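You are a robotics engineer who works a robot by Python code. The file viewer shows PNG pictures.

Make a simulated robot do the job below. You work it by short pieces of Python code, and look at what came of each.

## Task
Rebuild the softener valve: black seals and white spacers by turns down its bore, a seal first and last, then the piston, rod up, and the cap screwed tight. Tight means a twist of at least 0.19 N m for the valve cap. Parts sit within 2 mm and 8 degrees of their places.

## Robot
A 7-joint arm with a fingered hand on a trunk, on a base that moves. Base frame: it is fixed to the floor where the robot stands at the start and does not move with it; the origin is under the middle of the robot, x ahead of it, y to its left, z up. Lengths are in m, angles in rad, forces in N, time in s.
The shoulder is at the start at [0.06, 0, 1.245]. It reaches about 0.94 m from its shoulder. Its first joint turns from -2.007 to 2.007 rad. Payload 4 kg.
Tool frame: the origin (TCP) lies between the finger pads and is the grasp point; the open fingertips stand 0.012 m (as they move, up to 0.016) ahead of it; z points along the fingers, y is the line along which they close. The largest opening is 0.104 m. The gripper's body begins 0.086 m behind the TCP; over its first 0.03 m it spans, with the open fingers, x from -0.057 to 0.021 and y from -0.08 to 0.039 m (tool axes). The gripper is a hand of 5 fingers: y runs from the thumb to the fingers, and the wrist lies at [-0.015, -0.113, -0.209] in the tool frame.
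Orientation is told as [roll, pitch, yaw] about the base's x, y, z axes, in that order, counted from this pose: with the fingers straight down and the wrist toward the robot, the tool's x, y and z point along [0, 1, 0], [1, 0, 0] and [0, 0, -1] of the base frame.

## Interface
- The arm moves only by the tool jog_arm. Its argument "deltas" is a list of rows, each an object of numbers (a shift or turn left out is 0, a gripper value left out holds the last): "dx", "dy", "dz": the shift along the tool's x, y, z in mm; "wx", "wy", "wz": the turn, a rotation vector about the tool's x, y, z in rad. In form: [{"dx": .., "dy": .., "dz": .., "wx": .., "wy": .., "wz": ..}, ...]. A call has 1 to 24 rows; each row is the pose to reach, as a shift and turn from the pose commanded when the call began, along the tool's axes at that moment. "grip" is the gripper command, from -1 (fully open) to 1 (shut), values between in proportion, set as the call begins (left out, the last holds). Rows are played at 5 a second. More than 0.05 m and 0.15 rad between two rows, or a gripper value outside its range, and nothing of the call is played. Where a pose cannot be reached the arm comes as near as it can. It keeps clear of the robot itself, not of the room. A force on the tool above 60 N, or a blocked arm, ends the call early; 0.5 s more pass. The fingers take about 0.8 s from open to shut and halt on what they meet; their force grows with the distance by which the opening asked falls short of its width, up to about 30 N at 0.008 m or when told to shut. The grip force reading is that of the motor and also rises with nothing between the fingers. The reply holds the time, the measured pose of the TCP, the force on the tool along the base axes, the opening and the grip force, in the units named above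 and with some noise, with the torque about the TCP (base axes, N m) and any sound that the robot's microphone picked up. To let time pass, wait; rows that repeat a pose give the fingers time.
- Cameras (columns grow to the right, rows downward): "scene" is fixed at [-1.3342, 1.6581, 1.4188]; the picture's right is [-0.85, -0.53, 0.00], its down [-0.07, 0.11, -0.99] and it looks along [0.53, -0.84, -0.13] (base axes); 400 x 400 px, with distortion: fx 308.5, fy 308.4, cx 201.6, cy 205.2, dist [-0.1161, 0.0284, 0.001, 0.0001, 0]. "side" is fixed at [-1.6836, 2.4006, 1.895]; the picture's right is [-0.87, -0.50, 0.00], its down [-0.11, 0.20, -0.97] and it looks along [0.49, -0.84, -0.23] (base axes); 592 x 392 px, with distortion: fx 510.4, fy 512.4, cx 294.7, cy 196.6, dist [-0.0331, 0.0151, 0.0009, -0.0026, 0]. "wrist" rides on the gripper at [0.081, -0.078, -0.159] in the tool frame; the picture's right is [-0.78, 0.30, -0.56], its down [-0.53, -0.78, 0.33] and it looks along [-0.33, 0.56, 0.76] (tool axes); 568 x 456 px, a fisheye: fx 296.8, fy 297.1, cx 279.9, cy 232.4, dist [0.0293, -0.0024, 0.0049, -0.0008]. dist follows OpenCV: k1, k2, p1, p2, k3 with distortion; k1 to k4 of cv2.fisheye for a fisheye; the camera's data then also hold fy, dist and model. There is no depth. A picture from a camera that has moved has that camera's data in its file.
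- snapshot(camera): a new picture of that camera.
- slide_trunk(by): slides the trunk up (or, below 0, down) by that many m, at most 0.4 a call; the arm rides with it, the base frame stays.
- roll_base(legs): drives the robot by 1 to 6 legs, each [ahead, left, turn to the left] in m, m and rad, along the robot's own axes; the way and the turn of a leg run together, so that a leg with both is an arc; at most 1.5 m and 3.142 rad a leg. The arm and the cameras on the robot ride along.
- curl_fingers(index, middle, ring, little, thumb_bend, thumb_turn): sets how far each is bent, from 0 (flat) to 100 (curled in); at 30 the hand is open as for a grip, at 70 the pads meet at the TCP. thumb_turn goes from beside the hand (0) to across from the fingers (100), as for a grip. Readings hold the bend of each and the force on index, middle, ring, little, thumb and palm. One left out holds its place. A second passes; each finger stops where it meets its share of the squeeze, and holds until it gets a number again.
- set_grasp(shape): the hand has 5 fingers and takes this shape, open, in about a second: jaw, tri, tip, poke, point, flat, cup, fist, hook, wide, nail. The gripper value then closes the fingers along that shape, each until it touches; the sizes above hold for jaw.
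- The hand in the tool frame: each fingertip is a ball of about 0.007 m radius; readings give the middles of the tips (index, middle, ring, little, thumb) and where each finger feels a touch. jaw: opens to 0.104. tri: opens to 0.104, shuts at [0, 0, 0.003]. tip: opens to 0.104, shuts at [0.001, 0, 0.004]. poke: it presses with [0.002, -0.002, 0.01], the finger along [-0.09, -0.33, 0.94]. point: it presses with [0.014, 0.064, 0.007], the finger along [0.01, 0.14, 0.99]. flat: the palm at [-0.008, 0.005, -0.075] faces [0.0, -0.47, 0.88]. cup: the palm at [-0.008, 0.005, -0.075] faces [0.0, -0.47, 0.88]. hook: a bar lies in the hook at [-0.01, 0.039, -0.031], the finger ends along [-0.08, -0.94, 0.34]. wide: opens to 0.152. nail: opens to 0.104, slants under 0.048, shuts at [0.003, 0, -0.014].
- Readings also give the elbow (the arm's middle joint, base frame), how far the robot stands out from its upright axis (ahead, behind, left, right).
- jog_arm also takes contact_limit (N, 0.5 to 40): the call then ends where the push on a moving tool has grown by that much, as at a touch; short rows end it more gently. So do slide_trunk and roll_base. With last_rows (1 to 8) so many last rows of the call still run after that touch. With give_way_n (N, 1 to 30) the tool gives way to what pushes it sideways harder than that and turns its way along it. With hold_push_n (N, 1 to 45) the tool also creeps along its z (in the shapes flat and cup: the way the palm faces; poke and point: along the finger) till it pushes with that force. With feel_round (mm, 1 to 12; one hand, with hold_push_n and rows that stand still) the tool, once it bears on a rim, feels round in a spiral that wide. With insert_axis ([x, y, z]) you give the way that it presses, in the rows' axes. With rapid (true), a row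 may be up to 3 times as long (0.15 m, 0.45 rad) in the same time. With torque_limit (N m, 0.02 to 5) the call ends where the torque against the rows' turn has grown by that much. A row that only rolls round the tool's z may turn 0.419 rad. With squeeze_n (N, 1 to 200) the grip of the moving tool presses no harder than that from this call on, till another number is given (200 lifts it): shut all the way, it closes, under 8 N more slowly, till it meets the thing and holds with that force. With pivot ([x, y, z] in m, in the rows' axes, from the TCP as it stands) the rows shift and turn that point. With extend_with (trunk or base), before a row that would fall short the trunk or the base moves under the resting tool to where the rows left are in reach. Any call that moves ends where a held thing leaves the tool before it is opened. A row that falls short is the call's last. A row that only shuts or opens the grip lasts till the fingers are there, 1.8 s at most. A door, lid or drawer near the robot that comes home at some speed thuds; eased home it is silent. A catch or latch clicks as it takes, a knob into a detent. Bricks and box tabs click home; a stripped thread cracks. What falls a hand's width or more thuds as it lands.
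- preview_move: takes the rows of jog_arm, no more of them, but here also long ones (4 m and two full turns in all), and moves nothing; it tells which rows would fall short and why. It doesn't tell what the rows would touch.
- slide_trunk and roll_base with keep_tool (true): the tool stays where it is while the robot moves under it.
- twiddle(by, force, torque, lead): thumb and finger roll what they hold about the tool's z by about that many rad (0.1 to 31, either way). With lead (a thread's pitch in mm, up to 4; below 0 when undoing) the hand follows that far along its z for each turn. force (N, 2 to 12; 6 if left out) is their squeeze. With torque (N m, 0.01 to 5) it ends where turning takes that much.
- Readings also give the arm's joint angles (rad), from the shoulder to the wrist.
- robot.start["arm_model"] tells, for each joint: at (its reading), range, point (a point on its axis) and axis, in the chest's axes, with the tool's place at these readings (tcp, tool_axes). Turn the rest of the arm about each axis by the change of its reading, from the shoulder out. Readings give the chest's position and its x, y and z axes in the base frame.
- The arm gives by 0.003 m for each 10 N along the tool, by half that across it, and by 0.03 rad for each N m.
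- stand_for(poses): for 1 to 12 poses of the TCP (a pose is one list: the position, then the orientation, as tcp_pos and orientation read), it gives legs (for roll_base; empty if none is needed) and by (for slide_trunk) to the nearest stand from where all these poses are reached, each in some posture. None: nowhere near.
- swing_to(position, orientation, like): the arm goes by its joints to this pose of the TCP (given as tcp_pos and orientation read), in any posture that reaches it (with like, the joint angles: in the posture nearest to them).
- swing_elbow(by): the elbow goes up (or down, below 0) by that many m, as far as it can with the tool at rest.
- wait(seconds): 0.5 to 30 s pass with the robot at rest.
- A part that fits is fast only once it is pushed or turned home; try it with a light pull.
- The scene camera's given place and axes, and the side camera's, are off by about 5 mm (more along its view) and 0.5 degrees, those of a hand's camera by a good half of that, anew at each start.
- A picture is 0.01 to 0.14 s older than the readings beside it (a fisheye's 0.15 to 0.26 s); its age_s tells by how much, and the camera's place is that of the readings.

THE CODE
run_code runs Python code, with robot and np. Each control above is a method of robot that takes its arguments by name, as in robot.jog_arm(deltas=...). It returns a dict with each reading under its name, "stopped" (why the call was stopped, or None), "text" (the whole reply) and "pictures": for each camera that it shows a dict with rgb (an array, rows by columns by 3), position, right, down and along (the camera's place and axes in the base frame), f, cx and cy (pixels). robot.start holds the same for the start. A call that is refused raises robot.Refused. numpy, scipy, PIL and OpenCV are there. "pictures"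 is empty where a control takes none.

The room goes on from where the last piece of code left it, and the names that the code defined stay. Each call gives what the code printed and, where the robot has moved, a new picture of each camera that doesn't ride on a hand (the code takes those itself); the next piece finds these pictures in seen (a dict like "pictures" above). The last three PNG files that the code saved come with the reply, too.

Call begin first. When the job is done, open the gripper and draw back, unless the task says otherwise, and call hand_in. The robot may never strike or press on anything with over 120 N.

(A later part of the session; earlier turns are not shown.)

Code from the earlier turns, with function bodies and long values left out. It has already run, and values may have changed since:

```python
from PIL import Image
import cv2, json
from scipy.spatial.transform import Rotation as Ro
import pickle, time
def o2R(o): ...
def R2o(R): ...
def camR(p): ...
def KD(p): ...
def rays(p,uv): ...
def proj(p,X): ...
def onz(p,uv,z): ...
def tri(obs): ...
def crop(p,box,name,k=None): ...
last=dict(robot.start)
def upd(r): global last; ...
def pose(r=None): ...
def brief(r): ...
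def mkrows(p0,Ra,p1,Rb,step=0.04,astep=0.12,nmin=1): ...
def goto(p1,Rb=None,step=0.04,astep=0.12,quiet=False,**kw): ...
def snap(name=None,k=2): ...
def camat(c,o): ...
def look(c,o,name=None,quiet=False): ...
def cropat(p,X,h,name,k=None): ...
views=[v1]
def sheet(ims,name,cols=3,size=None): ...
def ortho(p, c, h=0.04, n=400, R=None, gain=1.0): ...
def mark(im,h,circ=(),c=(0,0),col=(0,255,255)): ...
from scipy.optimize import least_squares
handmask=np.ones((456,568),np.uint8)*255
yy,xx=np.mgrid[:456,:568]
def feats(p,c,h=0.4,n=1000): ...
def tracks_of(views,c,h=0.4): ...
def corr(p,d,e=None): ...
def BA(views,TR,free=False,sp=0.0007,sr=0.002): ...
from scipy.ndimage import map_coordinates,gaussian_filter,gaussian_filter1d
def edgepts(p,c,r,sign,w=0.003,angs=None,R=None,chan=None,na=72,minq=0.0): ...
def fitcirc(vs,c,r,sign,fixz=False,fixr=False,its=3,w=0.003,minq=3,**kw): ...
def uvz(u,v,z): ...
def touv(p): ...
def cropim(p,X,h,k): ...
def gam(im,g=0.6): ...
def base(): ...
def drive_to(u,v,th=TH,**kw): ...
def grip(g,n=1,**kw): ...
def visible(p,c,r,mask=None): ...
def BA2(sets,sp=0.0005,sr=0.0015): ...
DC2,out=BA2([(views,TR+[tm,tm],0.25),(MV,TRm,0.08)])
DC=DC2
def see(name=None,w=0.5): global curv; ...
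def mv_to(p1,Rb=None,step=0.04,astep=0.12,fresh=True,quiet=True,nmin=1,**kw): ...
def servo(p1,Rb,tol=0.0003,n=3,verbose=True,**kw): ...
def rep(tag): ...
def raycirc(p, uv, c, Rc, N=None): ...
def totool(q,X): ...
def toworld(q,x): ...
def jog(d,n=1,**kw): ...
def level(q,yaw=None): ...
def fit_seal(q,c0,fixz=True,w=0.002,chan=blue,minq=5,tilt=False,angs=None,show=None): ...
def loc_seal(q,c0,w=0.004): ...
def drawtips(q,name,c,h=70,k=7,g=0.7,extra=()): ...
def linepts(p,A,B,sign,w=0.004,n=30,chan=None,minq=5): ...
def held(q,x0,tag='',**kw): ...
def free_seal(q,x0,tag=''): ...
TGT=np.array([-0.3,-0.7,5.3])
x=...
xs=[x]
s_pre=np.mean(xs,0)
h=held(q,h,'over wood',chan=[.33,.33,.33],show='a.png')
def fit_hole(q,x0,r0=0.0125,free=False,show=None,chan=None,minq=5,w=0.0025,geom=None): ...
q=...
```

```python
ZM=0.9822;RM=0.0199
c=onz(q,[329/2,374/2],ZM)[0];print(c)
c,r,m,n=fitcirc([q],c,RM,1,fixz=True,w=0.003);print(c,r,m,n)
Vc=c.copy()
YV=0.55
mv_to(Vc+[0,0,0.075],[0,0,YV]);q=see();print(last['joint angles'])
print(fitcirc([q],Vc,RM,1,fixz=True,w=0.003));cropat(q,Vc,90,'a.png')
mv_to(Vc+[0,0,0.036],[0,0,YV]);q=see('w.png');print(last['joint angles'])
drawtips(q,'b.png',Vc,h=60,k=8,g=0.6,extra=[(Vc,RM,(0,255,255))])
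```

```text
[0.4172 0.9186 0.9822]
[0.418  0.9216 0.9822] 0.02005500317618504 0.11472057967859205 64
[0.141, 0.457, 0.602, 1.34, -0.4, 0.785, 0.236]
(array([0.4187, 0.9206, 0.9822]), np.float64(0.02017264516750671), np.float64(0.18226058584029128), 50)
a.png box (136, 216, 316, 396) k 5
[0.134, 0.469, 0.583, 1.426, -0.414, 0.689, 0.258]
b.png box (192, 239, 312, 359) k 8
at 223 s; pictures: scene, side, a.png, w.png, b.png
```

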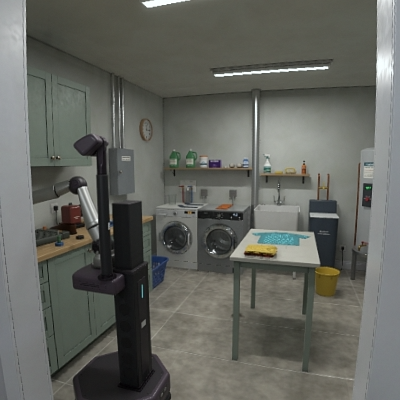

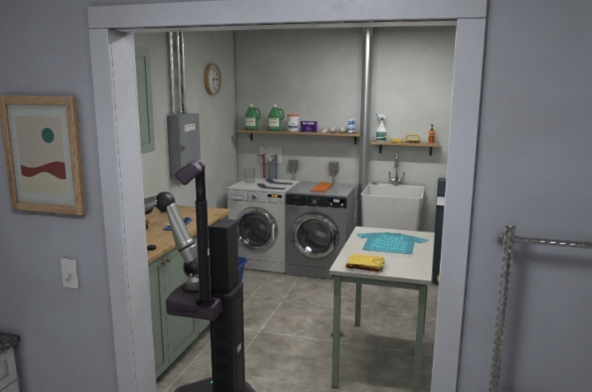

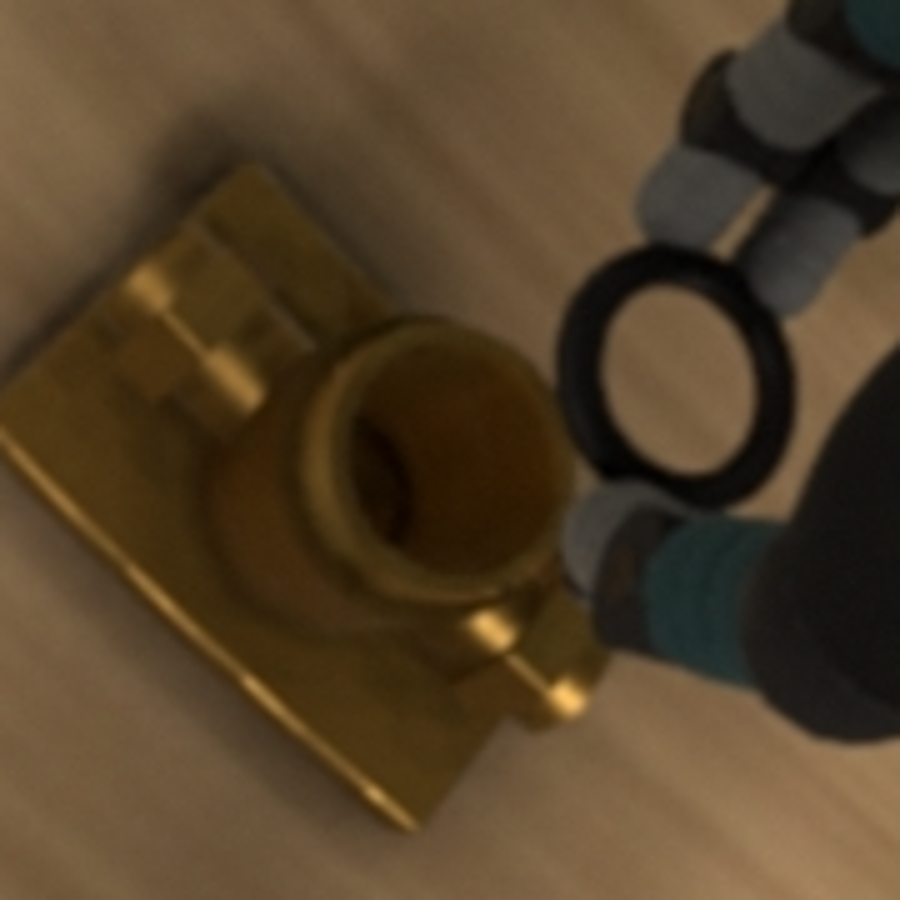

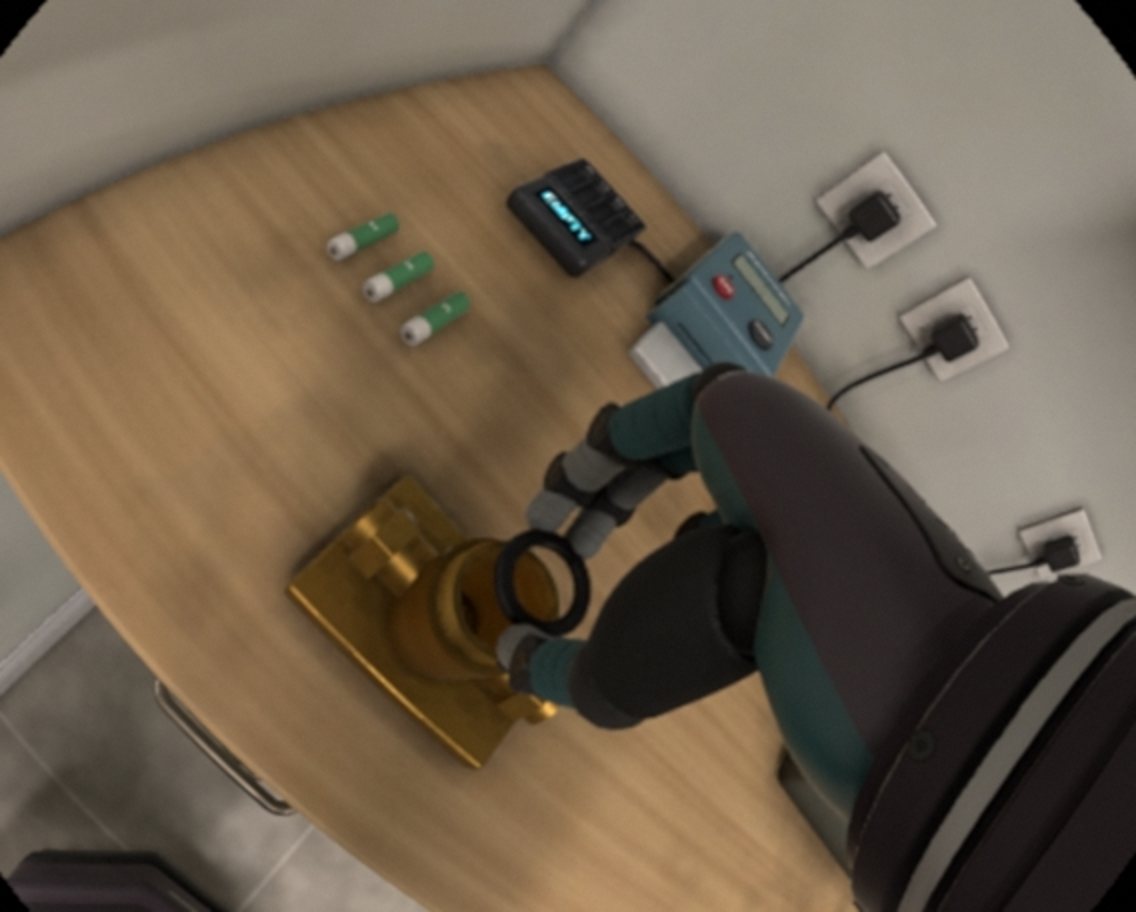

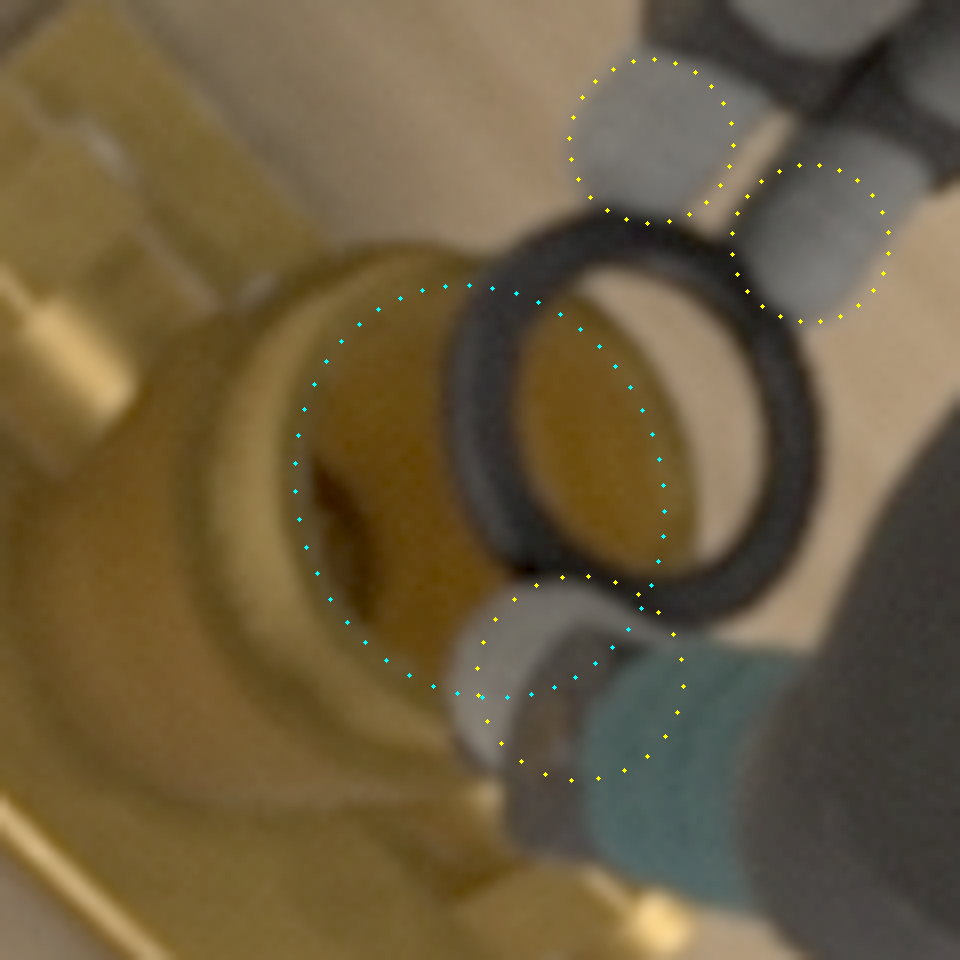

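```python
qref=q
RV=o2R([0,0,YV])
nv=[qref]
for d in [(-55,0,-36),(-50,45,-36),(-81,78,-36),(-81,40,-36),(-45,78,-36),(-81,78,-75),(0,0,-90),(0,50,-36),(-60,-35,-36),(0,0,-36)]:
    mv_to(Vc+RV@np.array(d)/1000,RV);nv.append(see(w=0.7))
sheet([gam(ortho(v,Vc,h=0.035,n=350),0.6) for v in nv],'a.png',cols=4)
fit_hole(nv[7],h);print(last['finger forces'])
```

```text
hole [ 0.23 -0.55  5.81] Rc,a 17.21 4.39 res 0.04 72
[1.5, 2.4, 0.0, 0.0, 3.4, 0.0]
at 240 s; pictures: scene, side, a.png
```

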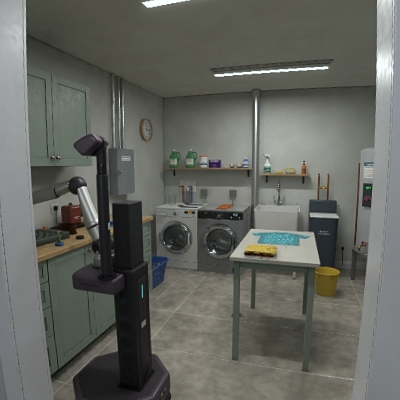

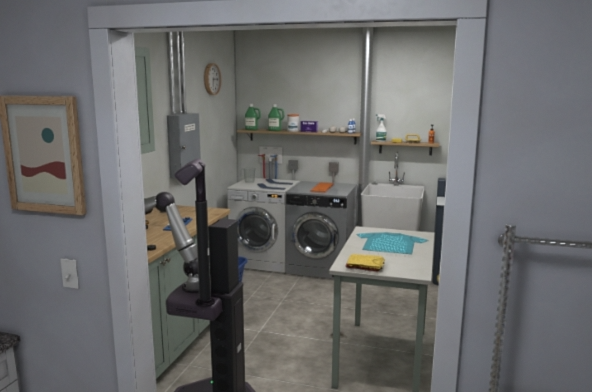

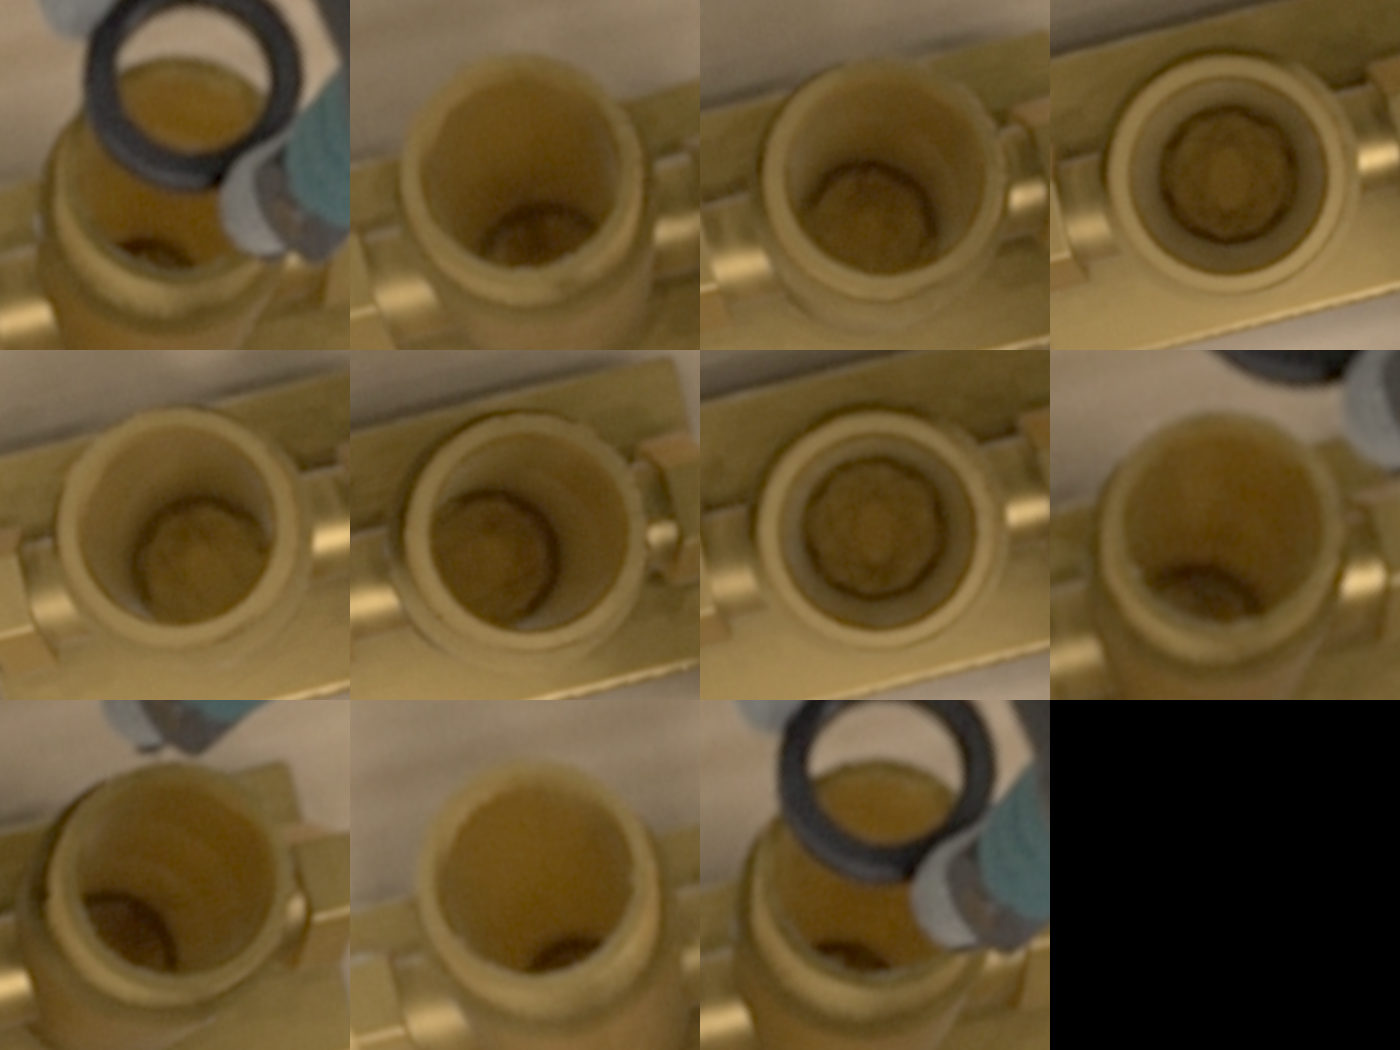

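```python
hm2=np.ones((456,568),np.uint8)*255
cv2.fillPoly(hm2,[np.array([[255,245],[275,210],[350,170],[400,185],[505,280],[568,275],[568,456],[415,456],[410,410],[370,345],[300,375],[240,360],[236,280]])],0)
hm2[np.hypot(xx-280,yy-232)>315]=0
def prep(p):
    if '_g' not in p: p['_g']=gaussian_filter(np.log(p['rgb'].astype(float)@[.3,.5,.2]+12),0.6)
    return p['_g']
PN=17
def pgrid(X,h): 
    g=np.linspace(-h,h,PN);A,B=np.meshgrid(g,g,indexing='ij');return np.array(X)+np.c_[A.ravel(),B.ravel(),0*A.ravel()]
_g=np.linspace(-1,1,PN);_A,_B=np.meshgrid(_g,_g,indexing='ij');_W=np.exp(-(_A**2+_B**2)/1.2).ravel();_Q=np.linalg.qr(np.c_[np.ones(PN*PN),_A.ravel(),_B.ravel()]*_W[:,None])[0]
def nrm(v):
    v=v*_W;v=v-_Q@(_Q.T@v);return v
def samp(p,G,mask=None):
    uv=proj(p,G)
    if (uv<2).any() or (uv[:,0]>565).any() or (uv[:,1]>453).any():return None
    if mask is not None and (mask[uv[:,1].astype(int),uv[:,0].astype(int)]==0).any():return None
    return map_coordinates(prep(p),[uv[:,1],uv[:,0]],order=1)
def lk(p,X,h,T,mask,its=12):
    s=np.zeros(3);Tn=nrm(T);nT=np.linalg.norm(Tn)
    gx,gy=np.gradient(T.reshape(PN,PN),2*h/(PN-1));J=np.c_[nrm(gx.ravel()),nrm(gy.ravel())]/nT;Ji=np.linalg.pinv(J);G=pgrid(X,h)
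    for i in range(its):
        v=samp(p,G+s,mask)
        if v is None:return None
        v=nrm(v);v/=np.linalg.norm(v);d=-Ji@(v-Tn/nT);s[:2]+=d
        if np.abs(d).max()<1e-5:break
    if np.abs(s).max()>h*0.7:return None
    return proj(p,X+s)[0],float(v@Tn/nT)
def seedmap(ref,others,mask,n=150,zr=(0.89,0.99),maxd=0.65,cen=None):
    g=prep(ref).astype(np.float32)
    pts=cv2.goodFeaturesToTrack(g,n,0.002,7,mask=cv2.erode(mask,np.ones((21,21),np.uint8)),blockSize=7).reshape(-1,2);F=[]
    for uv in pts:
        if rays(ref,uv)[0,2]>-0.3:continue
        best=(-1,None,None)
        for z in np.arange(zr[0],zr[1],0.003):
            X=onz(ref,uv,z)[0];h=np.linalg.norm(X-ref['position'])/297*8.5;G=pgrid(X,h);T=samp(ref,G,mask)
            if T is None:continue
            T=nrm(T);T/=np.linalg.norm(T);sc=[]
            for o in others:
                v=samp(o,G,mask)
                if v is not None: v=nrm(v);sc.append(v@T/np.linalg.norm(v))
            if len(sc)>=3 and np.mean(sc)>best[0]:best=(np.mean(sc),X,h)
        if best[0]>0.65 and np.linalg.norm(best[1]-cen)<maxd:F.append((uv,best[1],best[2]))
    return F
t0=time.time()
F=seedmap(nv[0],nv[1:],hm2,cen=Vc);print(len(F),time.time()-t0)
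def track(F,ref,vs,thr=0.88):
    TRk=[];keep=[]
    for k,(uv,X,h) in enumerate(F):
        T=samp(ref,pgrid(X,h))
        if T is None:continue
        t=[(0,proj(ref,X)[0])]
        for j,v in enumerate(vs):
            if j==0:continue
            o=lk(v,X,h,T,hm2)
            if o is not None and o[1]>thr:t.append((j,o[0]))
        if len(t)>=6:TRk.append(t);keep.append(k)
    return TRk,keep
TRk,keep=track(F,nv[0],nv);print(len(TRk),time.time()-t0)
im=cv2.resize(nv[0]['rgb'],None,fx=2,fy=2)
for k in keep:cv2.circle(im,tuple((F[k][0]*2).astype(int).tolist()),3,(0,255,0),-1)
Image.fromarray(im).save('a.png')
```

```text
85 21.524662971496582
69 24.061041831970215
at 240 s; pictures: a.png
```

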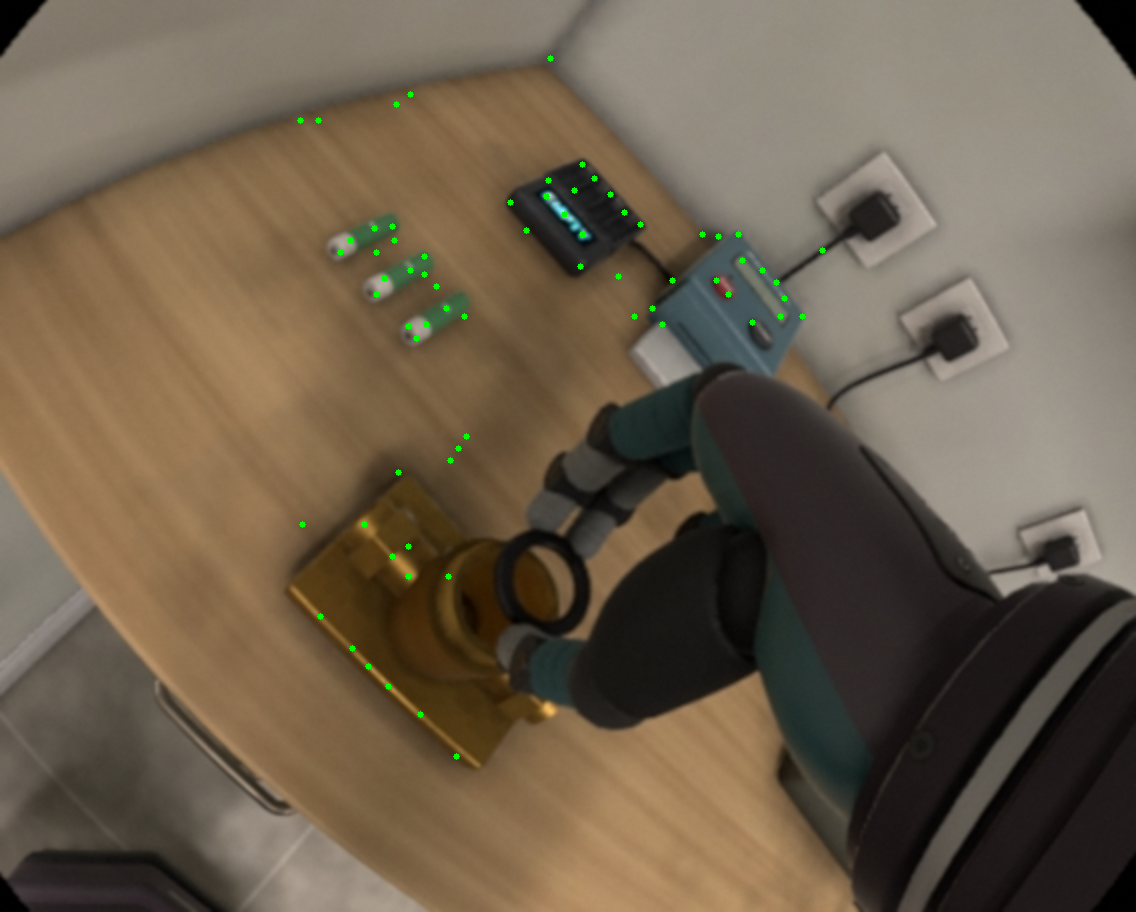

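```python
class Patch:
    cache={}
    def __init__(s,ref,X,h,N):
        s.X=np.array(X);s.h=h;s.N=N
        if N not in Patch.cache:
            g=np.linspace(-1,1,N);A,B=np.meshgrid(g,g,indexing='ij');W=np.exp(-(A**2+B**2)/1.5).ravel();a,b=A.ravel(),B.ravel()
            cols=[a*0+1,a,b] if N<20 else [a**i*b**j for i in range(5) for j in range(5-i)]
            Patch.cache[N]=(np.c_[a,b,0*a],W,np.linalg.qr(np.array(cols).T*W[:,None])[0])
        s.G0,s.W,s.Q=Patch.cache[N];s.G=s.X+s.G0*h
        T=samp(ref,s.G,hm2);s.ok=T is not None
        if not s.ok:return
        Tn=s.nrm(T);s.nT=np.linalg.norm(Tn);s.T=Tn/s.nT
        gx,gy=np.gradient(T.reshape(N,N),2*h/(N-1));s.J=np.c_[s.nrm(gx.ravel()),s.nrm(gy.ravel())]/s.nT
        H=s.J.T@s.J;w,V=np.linalg.eigh(H);s.ev=w;s.V=V
        s.Ji=np.linalg.solve(H+np.eye(2)*w[1]*0.003,s.J.T)
    def nrm(s,v): v=v*s.W;return v-s.Q@(s.Q.T@v)
    def lk(s,p,its=15):
        sh=np.zeros(3)
        for i in range(its):
            v=samp(p,s.G+sh,hm2)
            if v is None:return None
            v=s.nrm(v);v/=np.linalg.norm(v);d=-s.Ji@(v-s.T);sh[:2]+=d
            if np.abs(d).max()<1e-5:break
        if np.abs(sh).max()>0.006:return None
        return proj(p,s.X+sh)[0],float(v@s.T)
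    def Wm(s,wood):
        # weight in the plane (1/m)
        if wood: return np.array([s.V[:,1]/0.00012,s.V[:,0]/0.002])
        sg=s.h/8.5*0.12*np.sqrt(s.ev[1]/s.ev);return (s.V/sg).T
ZW=0.898
def onvalve(X):
    d=touv(X)-touv(Vc);return abs(d[0])<0.06 and abs(d[1])<0.085
pts=[(F[k][1],F[k][2],17,False) for k in keep if not onvalve(F[k][1]) and F[k][1][2]>0.903]
vu=touv(Vc)
for du in np.arange(-0.09,0.25,0.04):
    for dv in np.arange(-0.24,0.24,0.04):
        X=uvz(vu[0]+du,vu[1]+dv,ZW)
        if -0.075<du<0.11 and -0.12<dv<0.115:continue
        if min(np.linalg.norm(X[:2]-p_[0][:2]) for p_ in pts if not p_[3])<0.05:continue
        pts.append((X,0.016,33,True))
print(len(pts))
def observe(P,p,wood):
    o=P.lk(p)
    return o[0] if o is not None and o[1]>(0.7 if wood else 0.9) else None
Z6=np.zeros(6)
def mouth_edges(v,c):
    e=edgepts(v,c,RM,1,0.0015,minq=2.5);d=v['position']-c;s=np.hypot(d[0],d[1])/d[2];an=np.arctan2(d[1],d[0])
    ok=hm2[e[:,1].astype(int),e[:,0].astype(int)]>0
    if s>0.12: ok&=np.cos(e[:,3]-an)>0.1
    return e[ok,:2]
cur=list(nv);Xs=np.array([p_[0] for p_ in pts]);Cm=np.r_[Vc,RM];Etot=np.zeros((len(nv),6))
for outer in range(3):
    Ps=[Patch(cur[0],X,p_[1],p_[2]) for X,p_ in zip(Xs,pts)]
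    obs=[[] for v in nv];cnt=np.zeros(len(pts),int)
    for k,(P,p_) in enumerate(zip(Ps,pts)):
        if not P.ok:continue
        for j,v in enumerate(cur):
            uv=observe(P,v,p_[3])
            if uv is not None:obs[j].append((k,uv,P.Wm(p_[3])));cnt[k]+=1
    use=np.where(cnt>=5)[0];idx={k:i for i,k in enumerate(use)}
    OB=[(np.array([idx[k] for k,_,_ in o if k in idx]),np.array([u for k,u,_ in o if k in idx]),np.array([w for k,_,w in o if k in idx])) for o in obs]
    ME=[mouth_edges(v,Cm[:3]) for v in cur];isw=np.array([pts[k][3] for k in use]);n6=6*len(nv)
    def f(x,det=False):
        E=x[:n6].reshape(-1,6);C=x[n6:n6+4];X=x[n6+5:].reshape(-1,3);o=[];om=[]
        for j,v in enumerate(nv):
            w=corr(v,Z6,E[j]);k,uv,Wm=OB[j];d=rays(w,uv);Y=w['position']+d*((X[k,2]-w['position'][2])/d[:,2])[:,None]
            o.append(np.einsum('nij,nj->ni',Wm,(Y-X[k])[:,:2]).ravel())
            om.append((np.linalg.norm(onz(w,ME[j],C[2])[:,:2]-C[:2],axis=1)-C[3])/0.0004 if len(ME[j]) else np.zeros(0))
        if det:return o,om
        return np.concatenate(o+om+[(E/[.0007,.0007,.0007,.0015,.0015,.0015]).ravel(),(X[isw,2]-x[n6+4])/0.0003])
    s=least_squares(f,np.r_[Etot.ravel(),Cm,ZW,Xs[use].ravel()],loss='soft_l1',x_scale=0.001,max_nfev=15)
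    Etot=s.x[:n6].reshape(-1,6);Cm=s.x[n6:n6+4];ZW=s.x[n6+4];Xs[use]=s.x[n6+5:].reshape(-1,3)
    cur=[corr(v,Z6,e) for v,e in zip(nv,Etot)]
    o,om=f(s.x,True)
    print(len(use),isw.sum(),'mouth',Cm,'wood z',ZW,'feat res',np.round([np.median(np.abs(a)) for a in o],2),'mouth res mm',np.round([np.median(a)*.4 if len(a) else 0 for a in om],2))
cov=np.linalg.inv(s.jac.T@s.jac);print(np.sqrt(np.diag(cov))[n6:n6+5]*1000)
for j in (2,3,4,5,6):print(fitcirc([cur[j]],Cm[:3],Cm[3],1,fixz=True,w=0.0015))
```

```text
113
66 21 mouth [0.4178 0.9213 0.9845 0.02  ] wood z 0.898471483336901 feat res [0.47 0.51 0.45 0.87 0.59 0.66 0.56 0.4  0.5  0.85 0.46] mouth res mm [ 0.17  0.05 -0.   -0.03 -0.01 -0.05 -0.01 -0.02 -0.09  0.07  0.06]
65 21 mouth [0.4154 0.9215 0.991  0.0194] wood z 0.9079826424246082 feat res [0.4  0.37 0.38 0.67 0.57 0.48 0.47 0.36 0.4  0.52 0.41] mouth res mm [ 0.13  0.03  0.04 -0.03 -0.01 -0.   -0.    0.06 -0.05  0.08  0.03]
65 21 mouth [0.4154 0.9215 0.9909 0.0194] wood z 0.9078632437235367 feat res [0.42 0.39 0.42 0.66 0.52 0.46 0.59 0.37 0.37 0.5  0.41] mouth res mm [-0.01  0.02  0.04 -0.03 -0.01  0.01  0.    0.05 -0.05  0.05  0.04]
[0.581  0.3716 1.594  0.1608 2.2757]
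(array([0.4152, 0.9215, 0.9909]), np.float64(0.019330861626219657), np.float64(0.09386575793969912), 57)
(array([0.4154, 0.9215, 0.9909]), np.float64(0.01938746076916383), np.float64(0.02432283365173989), 72)
(array([0.4153, 0.9215, 0.9909]), np.float64(0.019336863827830557), np.float64(0.05484509529849608), 66)
(array([0.4153, 0.9216, 0.9909]), np.float64(0.019318309605179808), np.float64(0.06638108858948201), 72)
(array([0.4154, 0.9215, 0.9909]), np.float64(0.019425399523050196), np.float64(0.03087771454256434), 72)
at 240 s; pictures: none, as the robot has not moved
```

```python
old=[corr(v,DC) for v in views]
AV=list(nv)+old;nn_=len(nv)
Etot=np.vstack([np.zeros((nn_,6)),out[0][0]]);cur=[corr(v,Z6,e) for v,e in zip(AV,Etot)]
ZW=0.898;Xs=np.array([p_[0] for p_ in pts]);Cm=np.r_[Vc,RM];off=np.zeros(3)
def obs_masks(v,isold): return handmask if isold else hm2
hm2_keep=hm2.copy();hm2=np.minimum(hm2,handmask)
def rigid(v,off):
    R=Ro.from_rotvec([0,0,off[2]]).as_matrix();q=dict(v);q['position']=Vc+R@(v['position']-Vc)+[off[0],off[1],0]
    for k in('right','down','along'):q[k]=R@v[k]
    return q
for outer in range(3):
    Ps=[Patch(cur[0],X,p_[1],p_[2]) for X,p_ in zip(Xs,pts)]
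    obs=[[] for v in AV];cnt=np.zeros(len(pts),int)
    for k,(P,p_) in enumerate(zip(Ps,pts)):
        if not P.ok:continue
        for j,v in enumerate(cur):
            uv=observe(P,v,p_[3])
            if uv is not None:obs[j].append((k,uv,P.Wm(p_[3])*(v['position'][2]-P.X[2])*(0.6 if j>=nn_ else 1)));cnt[k]+=1
    use=np.where(cnt>=7)[0];idx={k:i for i,k in enumerate(use)}
    OB=[(np.array([idx[k] for k,_,_ in o if k in idx]),np.array([u for k,u,_ in o if k in idx]),np.array([w for k,_,w in o if k in idx])) for o in obs]
    ME=[mouth_edges(v,Cm[:3]) for v in cur];isw=np.array([pts[k][3] for k in use]);n6=6*len(AV)
    def f(x,det=False):
        E=x[:n6].reshape(-1,6);C=x[n6:n6+4];X=x[n6+8:].reshape(-1,3);o=[];om=[]
        for j,v in enumerate(AV):
            w=corr(rigid(v,x[n6+5:n6+8]) if j>=nn_ else v,Z6,E[j]);k,uv,Wm=OB[j];d=rays(w,uv);H=(X[k,2]-w['position'][2]);Y=w['position']+d*(H/d[:,2])[:,None]
            o.append(np.einsum('nij,nj->ni',Wm,(Y-X[k])[:,:2]/H[:,None]).ravel())
            om.append((np.linalg.norm(onz(w,ME[j],C[2])[:,:2]-C[:2],axis=1)-C[3])/0.0004*0.2/(w['position'][2]-C[2]) if len(ME[j]) else np.zeros(0))
        if det:return o,om
        return np.concatenate(o+om+[(E/[.0007,.0007,.0007,.0015,.0015,.0015]).ravel(),(X[isw,2]-x[n6+4])/0.0003,x[n6+5:n6+8]/0.004])
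    s=least_squares(f,np.r_[Etot.ravel(),Cm,ZW,off,Xs[use].ravel()],loss='soft_l1',x_scale=0.001,max_nfev=12)
    Etot=s.x[:n6].reshape(-1,6);Cm=s.x[n6:n6+4];ZW=s.x[n6+4];off=s.x[n6+5:n6+8];Xs[use]=s.x[n6+8:].reshape(-1,3)
    cur=[corr(rigid(v,off) if j>=nn_ else v,Z6,e) for j,(v,e) in enumerate(zip(AV,Etot))]
    o,om=f(s.x,True)
    print(len(use),isw.sum(),'mouth',Cm,'wood z',ZW,off,'\n feat res',np.round([np.median(np.abs(a)) for a in o],2),'\n mouth res mm',np.round([np.median(a)*.4 if len(a) else 0 for a in om],2))
cov=np.linalg.inv(s.jac.T@s.jac);print(np.sqrt(np.diag(cov))[n6:n6+5]*1000,Etot.std(0))
for j in (2,3,4,5,6,11,17):print(fitcirc([cur[j]],Cm[:3],Cm[3],1,fixz=True,w=0.0015))
```

```text
68 23 mouth [0.4179 0.9212 0.9844 0.02  ] wood z 0.8982833238426667 [0.0007 0.0002 0.0006] 
 feat res [0.5  0.64 0.73 0.89 0.62 0.82 0.93 0.52 0.48 0.84 0.62 0.57 0.31 0.33 0.26 0.45 0.69 0.88 0.76 0.44 0.42] 
 mouth res mm [ 0.11  0.08  0.1  -0.01  0.02  0.05  0.04 -0.05 -0.08  0.09  0.    0.01  0.05  0.   -0.06 -0.05 -0.05  0.01  0.07  0.02 -0.02]
67 23 mouth [0.4176 0.9212 0.984  0.0201] wood z 0.8982903815517789 [0.0003 0.0003 0.0005] 
 feat res [0.43 0.49 0.41 0.7  0.62 0.61 0.62 0.49 0.39 0.54 0.46 0.43 0.32 0.36 0.2  0.39 0.46 0.68 0.7  0.39 0.32] 
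 mouth res mm [ 0.06 -0.01  0.02 -0.02 -0.02 -0.01  0.02  0.02 -0.06  0.05 -0.03  0.01  0.09  0.    0.03 -0.08  0.02  0.    0.2   0.04  0.02]
67 23 mouth [0.4174 0.9212 0.984  0.0201] wood z 0.8980971680993998 [0.0001 0.0003 0.0006] 
 feat res [0.38 0.44 0.43 0.67 0.56 0.6  0.54 0.44 0.33 0.49 0.41 0.39 0.27 0.37 0.24 0.4  0.47 0.54 0.71 0.29 0.31] 
 mouth res mm [ 0.07  0.    0.04 -0.01 -0.02  0.01  0.01  0.02 -0.06  0.04 -0.03  0.    0.09  0.    0.03 -0.08  0.01  0.02  0.14  0.03  0.01]
[0.3313 0.2971 0.6512 0.0612 0.8938] [0.0006 0.0006 0.0008 0.001  0.0011 0.001 ]
(array([0.4173, 0.9212, 0.984 ]), np.float64(0.020020998627194586), np.float64(0.08782198132184331), 56)
(array([0.4174, 0.9213, 0.984 ]), np.float64(0.02008021824708979), np.float64(0.02507109774495774), 72)
(array([0.4173, 0.9212, 0.984 ]), np.float64(0.02004194197182302), np.float64(0.054357244634720144), 65)
(array([0.4173, 0.9213, 0.984 ]), np.float64(0.020008943788878762), np.float64(0.06922530678334614), 72)
(array([0.4174, 0.9213, 0.984 ]), np.float64(0.020115195941574373), np.float64(0.031841095691523616), 72)
(array([0.4174, 0.9212, 0.984 ]), np.float64(0.020096268014314796), np.float64(0.030654018638713587), 72)
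(array([0.4178, 0.9214, 0.984 ]), np.float64(0.019787293352998364), np.float64(0.07874927848546336), 72)
at 240 s; pictures: none, as the robot has not moved
```

```python
MAPV=cur;MOUTH=Cm[:3].copy();RM=Cm[3]
MAP=[(Patch(cur[0],Xs[k],pts[k][1],pts[k][2]),pts[k][3]) for k in use];MAP=[m for m in MAP if m[0].ok]
OFF=np.zeros(3)
def moved(q,E):
    w=corr(q,Z6,E);dR=Ro.from_rotvec(E[3:]).as_matrix();w['tR']=dR@q['tR'];w['tp']=w['position']+dR@(q['tp']-q['position']);return w
def coarse(q,rng=0.016):
    global OFF
    prep(q);best=(-9,None)
    for dx in np.arange(-rng,rng+1e-9,0.002):
        for dy in np.arange(-rng,rng+1e-9,0.002):
            sc=[]
            for P,wd in MAP[:45:2]:
                if wd:continue
                v=samp(q,P.G-[dx,dy,0],hm2)
                if v is not None:v=P.nrm(v);sc.append(v@P.T/np.linalg.norm(v))
            if len(sc)>4 and np.mean(sc)>best[0]:best=(np.mean(sc),dx,dy)
    OFF=np.array([best[1],best[2],0]);print('coarse',best)
def locate(q,verbose=True,setoff=False):
    global OFF
    prep(q);E=np.r_[OFF,0,0,0]
    for it in range(2):
        w=moved(q,E);X=[];UV=[];WM=[]
        for P,wd in MAP:
            uv=observe(P,w,wd)
            if uv is not None:X.append(P.X);UV.append(uv);WM.append(P.Wm(wd))
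        X=np.array(X);UV=np.array(UV);WM=np.array(WM)
        def f(e):
            w=corr(q,Z6,e);d=rays(w,UV);Y=w['position']+d*((X[:,2]-w['position'][2])/d[:,2])[:,None]
            return np.r_[np.einsum('nij,nj->ni',WM,(Y-X)[:,:2]).ravel(),(e-np.r_[OFF,0,0,0])/[.004,.004,.001,.002,.002,.005]]
        s=least_squares(f,E,loss='soft_l1',x_scale=0.001);E=s.x
    w=moved(q,E);m=totool(w,MOUTH)
    if setoff:OFF=np.r_[E[:2],0]
    if verbose:print('   loc n',len(X),'res',np.median(np.abs(s.fun)).round(2),'E',(E*1000).round(1),'mouth(tool)',(m*1000).round(2),'tilt',(R2o(w['tR'])[:2]*1000).round(1))
    return w
def axis_off(w,x):
    # offset (tool axes, mm) that brings the held point x onto the bore's axis, and its height over the rim
    P=toworld(w,x);d=MOUTH-P;hgt=-d[2];d[2]=0
    return w['tR'].T@d*1000,hgt*1000
q=see();w=locate(q);hh=np.array([0.25,-0.65,5.8])/1000
d,hg=axis_off(w,hh);print(d,hg)
jog(np.r_[d+[0,0,hg-16],level(w)],n=2);q=see();w=locate(q);d,hg=axis_off(w,hh);print(d,hg)
jog(d+[0,0,hg-10],n=2,contact_limit=2);q=see();w=locate(q);d,hg=axis_off(w,hh);print(d,hg,last['finger forces'])
fit_hole(w,hh,geom=(0.0167,0.0039),show='b.png',minq=2)
drawtips(w,'a.png',MOUTH,h=60,k=8,g=0.6,extra=[(MOUTH,RM,(0,255,255))])
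```

```text
loc n 64 res 0.42 E [ 0.  -0.8 -0.8  1.3  0.9  1.1] mouth(tool) [-2.06 -2.64 34.17] tilt [-0.  -1.1]
[-2.3091 -1.9627 -0.0021] 28.372497830597034
   loc n 65 res 0.52 E [ 1.3 -0.4 -0.1 -0.2  0.9  0.3] mouth(tool) [ 0.81  1.89 21.44] tilt [ 0.3 -0.8]
[0.564  2.5531 0.0023] 15.63489882799618
   loc n 65 res 0.6 E [-0.  -0.1 -1.   3.2  2.4  1.2] mouth(tool) [-0.37 -0.32 16.8 ] tilt [ 0.5 -0.8]
[-0.6131  0.3427 -0.0001] 10.996681425374577 [1.2, 2.5, 0.0, 0.0, 3.3, 0.0]
b.png box (222, 241, 322, 341) k 8
   hole [-0.11 -0.45  5.8 ] Rc,a 16.7 3.9 res 0.22 39
a.png box (204, 233, 324, 353) k 8
at 243 s; pictures: scene, side, b.png, a.png
```

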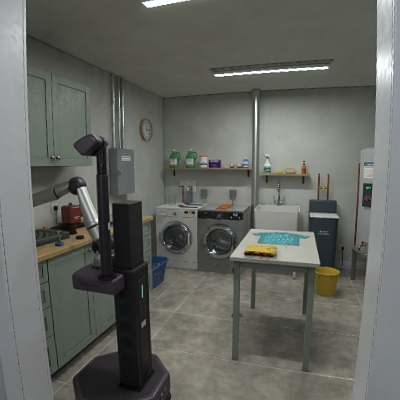

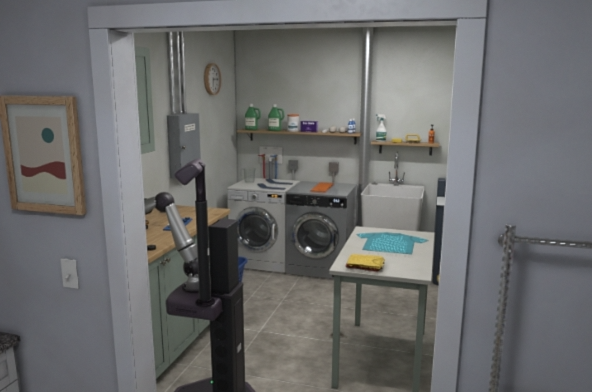

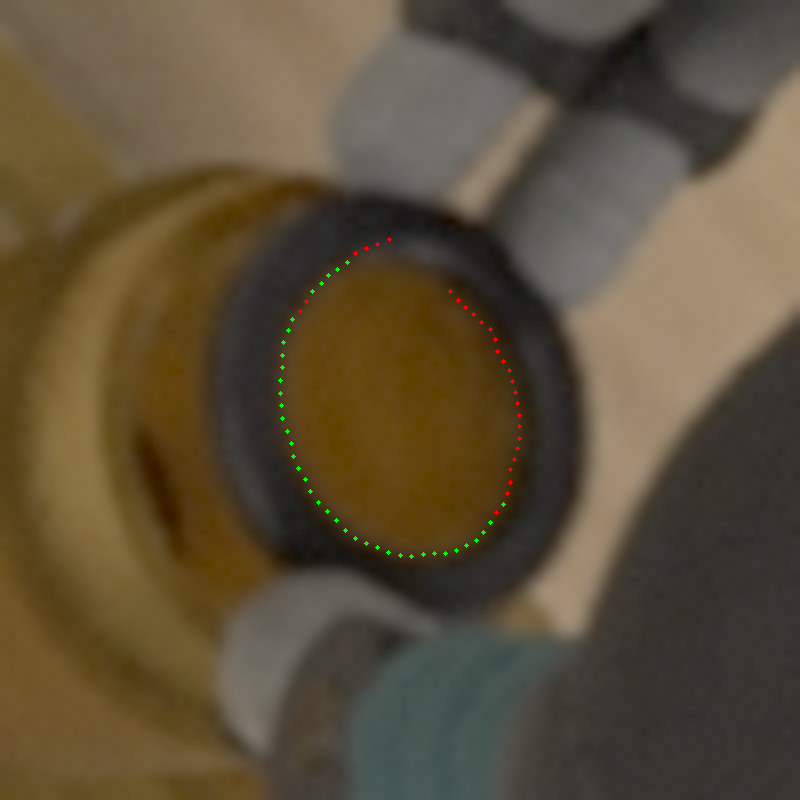

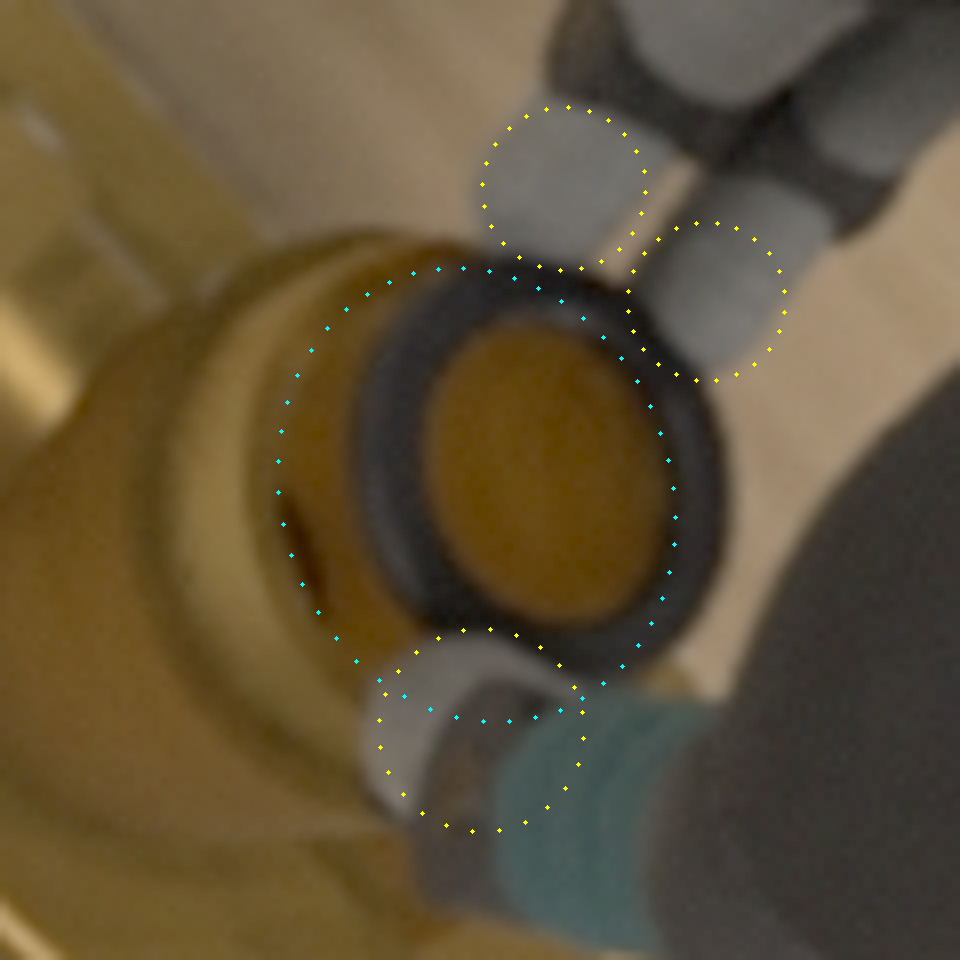

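```python
GEO=(0.0167,0.0039)
def state(hz,hh,show=False,chan=[1,0,-1]):
    q=see();w=locate(q);x,_=fit_hole(w,np.r_[hh[:2],hz],geom=GEO,chan=chan,minq=2,show='b.png' if show else None)
    d,hg=axis_off(w,x);mf=[l for l in last['text'].split('\n') if l.startswith(('mean force','touch'))]
    print('  => off',d[:2].round(2),'height',round(hg,2),last['finger forces'],mf)
    return w,x,d,hg
w,hh,d,hg=state(0.0058,hh,True)
for i in range(5):
    r=jog(d*0.8+[0,0,min(1.5,hg-5.5)],contact_limit=1.0)
    w,hh,d,hg=state(0.0058,hh)
    if r['stopped'] or hg<6.0:break
drawtips(w,'a.png',MOUTH,h=60,k=8,g=0.6,extra=[(MOUTH,RM,(0,255,255))])
```

```text
loc n 64 res 0.45 E [-0.1 -0.1 -1.   3.5  2.4  1.4] mouth(tool) [-0.42 -0.27 16.78] tilt [ 0.7 -0.9]
b.png box (221, 241, 321, 341) k 8
   hole [ 0.08 -0.93  5.8 ] Rc,a 16.7 3.9 res 0.26 39
  => off [-0.49  0.67] height 10.98 [1.3, 2.2, 0.0, 0.0, 3.2, 0.0] ['mean force: [-0.13, -0.13, 0.05]', 'touch: [[0.0052, 0.0172, 0.0044], [-0.006, 0.0167, 0.0048], -, -, [0.0004, -0.0178, 0.0028]]']
   loc n 62 res 0.51 E [ 0.   0.5 -0.6  0.9  0.9  1.1] mouth(tool) [ 0.05 -0.54 14.75] tilt [ 0.4 -0.9]
   hole [-0.07 -0.3   5.8 ] Rc,a 16.7 3.9 res 0.14 49
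  => off [ 0.12 -0.24] height 8.95 [1.4, 2.3, 0.0, 0.0, 3.2, 0.0] ['mean force: [0.06, -0.18, -0.35]', 'touch: [[0.0063, 0.0173, 0.0047], [-0.0059, 0.0175, 0.0046], -, -, [0.0013, -0.0178, 0.003]]']
   loc n 62 res 0.51 E [ 1.6 -0.2 -0.1 -0.2  0.   0.9] mouth(tool) [-0.48 -0.81 12.76] tilt [ 1.  -1.2]
   hole [-0.07 -0.43  5.8 ] Rc,a 16.7 3.9 res 0.18 57
  => off [-0.4  -0.38] height 6.96 [1.4, 2.3, 0.1, 0.0, 3.3, 0.0] ['mean force: [0.16, 0.29, -0.23]', 'touch: [[0.0059, 0.0161, 0.0031], [-0.0064, 0.0174, 0.0049], -, -, [0.0009, -0.018, 0.0025]]']
t 247.3 p [0.4188, 0.9233, 0.9961] o [-0.001, -0.003, 0.551] F [0.1, 0.2, 0.0] M [-0.01, -0.02, 0.01] w 0.0294 gf 3.5 ff [1.3, 2.9, 0.1, 0.1, 3.3, 0.0] STOP: stopped in row 1: the force on the tool changed by as much as was asked; the commanded pose now lies on the row's line, as far along as the tool got
   | touch: [[0.0062, 0.017, 0.004], [-0.0073, 0.0167, 0.0059], -, -, [0.0012, -0.0182, 0.003]]
   | joints allow a turn about the tool's z of: [2.094, -1.92]
   | stopped in row 1: the force on the tool changed by as much as was asked; the commanded pose now lies on the row's line, as far along as the tool got
   loc n 63 res 0.51 E [ 0.1 -0.7 -0.1  1.6  2.5 -1. ] mouth(tool) [ 0.09 -1.34 12.46] tilt [ 0.5 -1.2]
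   hole [ 0.03 -0.59  5.8 ] Rc,a 16.7 3.9 res 0.15 69
  => off [ 0.06 -0.74] height 6.66 [1.3, 2.5, 0.0, 0.0, 3.2, 0.1] ['mean force: [0.35, -0.09, 0.08]', 'touch: [[0.0059, 0.0171, 0.0039], [-0.007, 0.0172, 0.005], -, -, [0.0016, -0.0189, 0.0034]]']
a.png box (206, 233, 326, 353) k 8
at 248 s; pictures: scene, side, b.png, a.png
```

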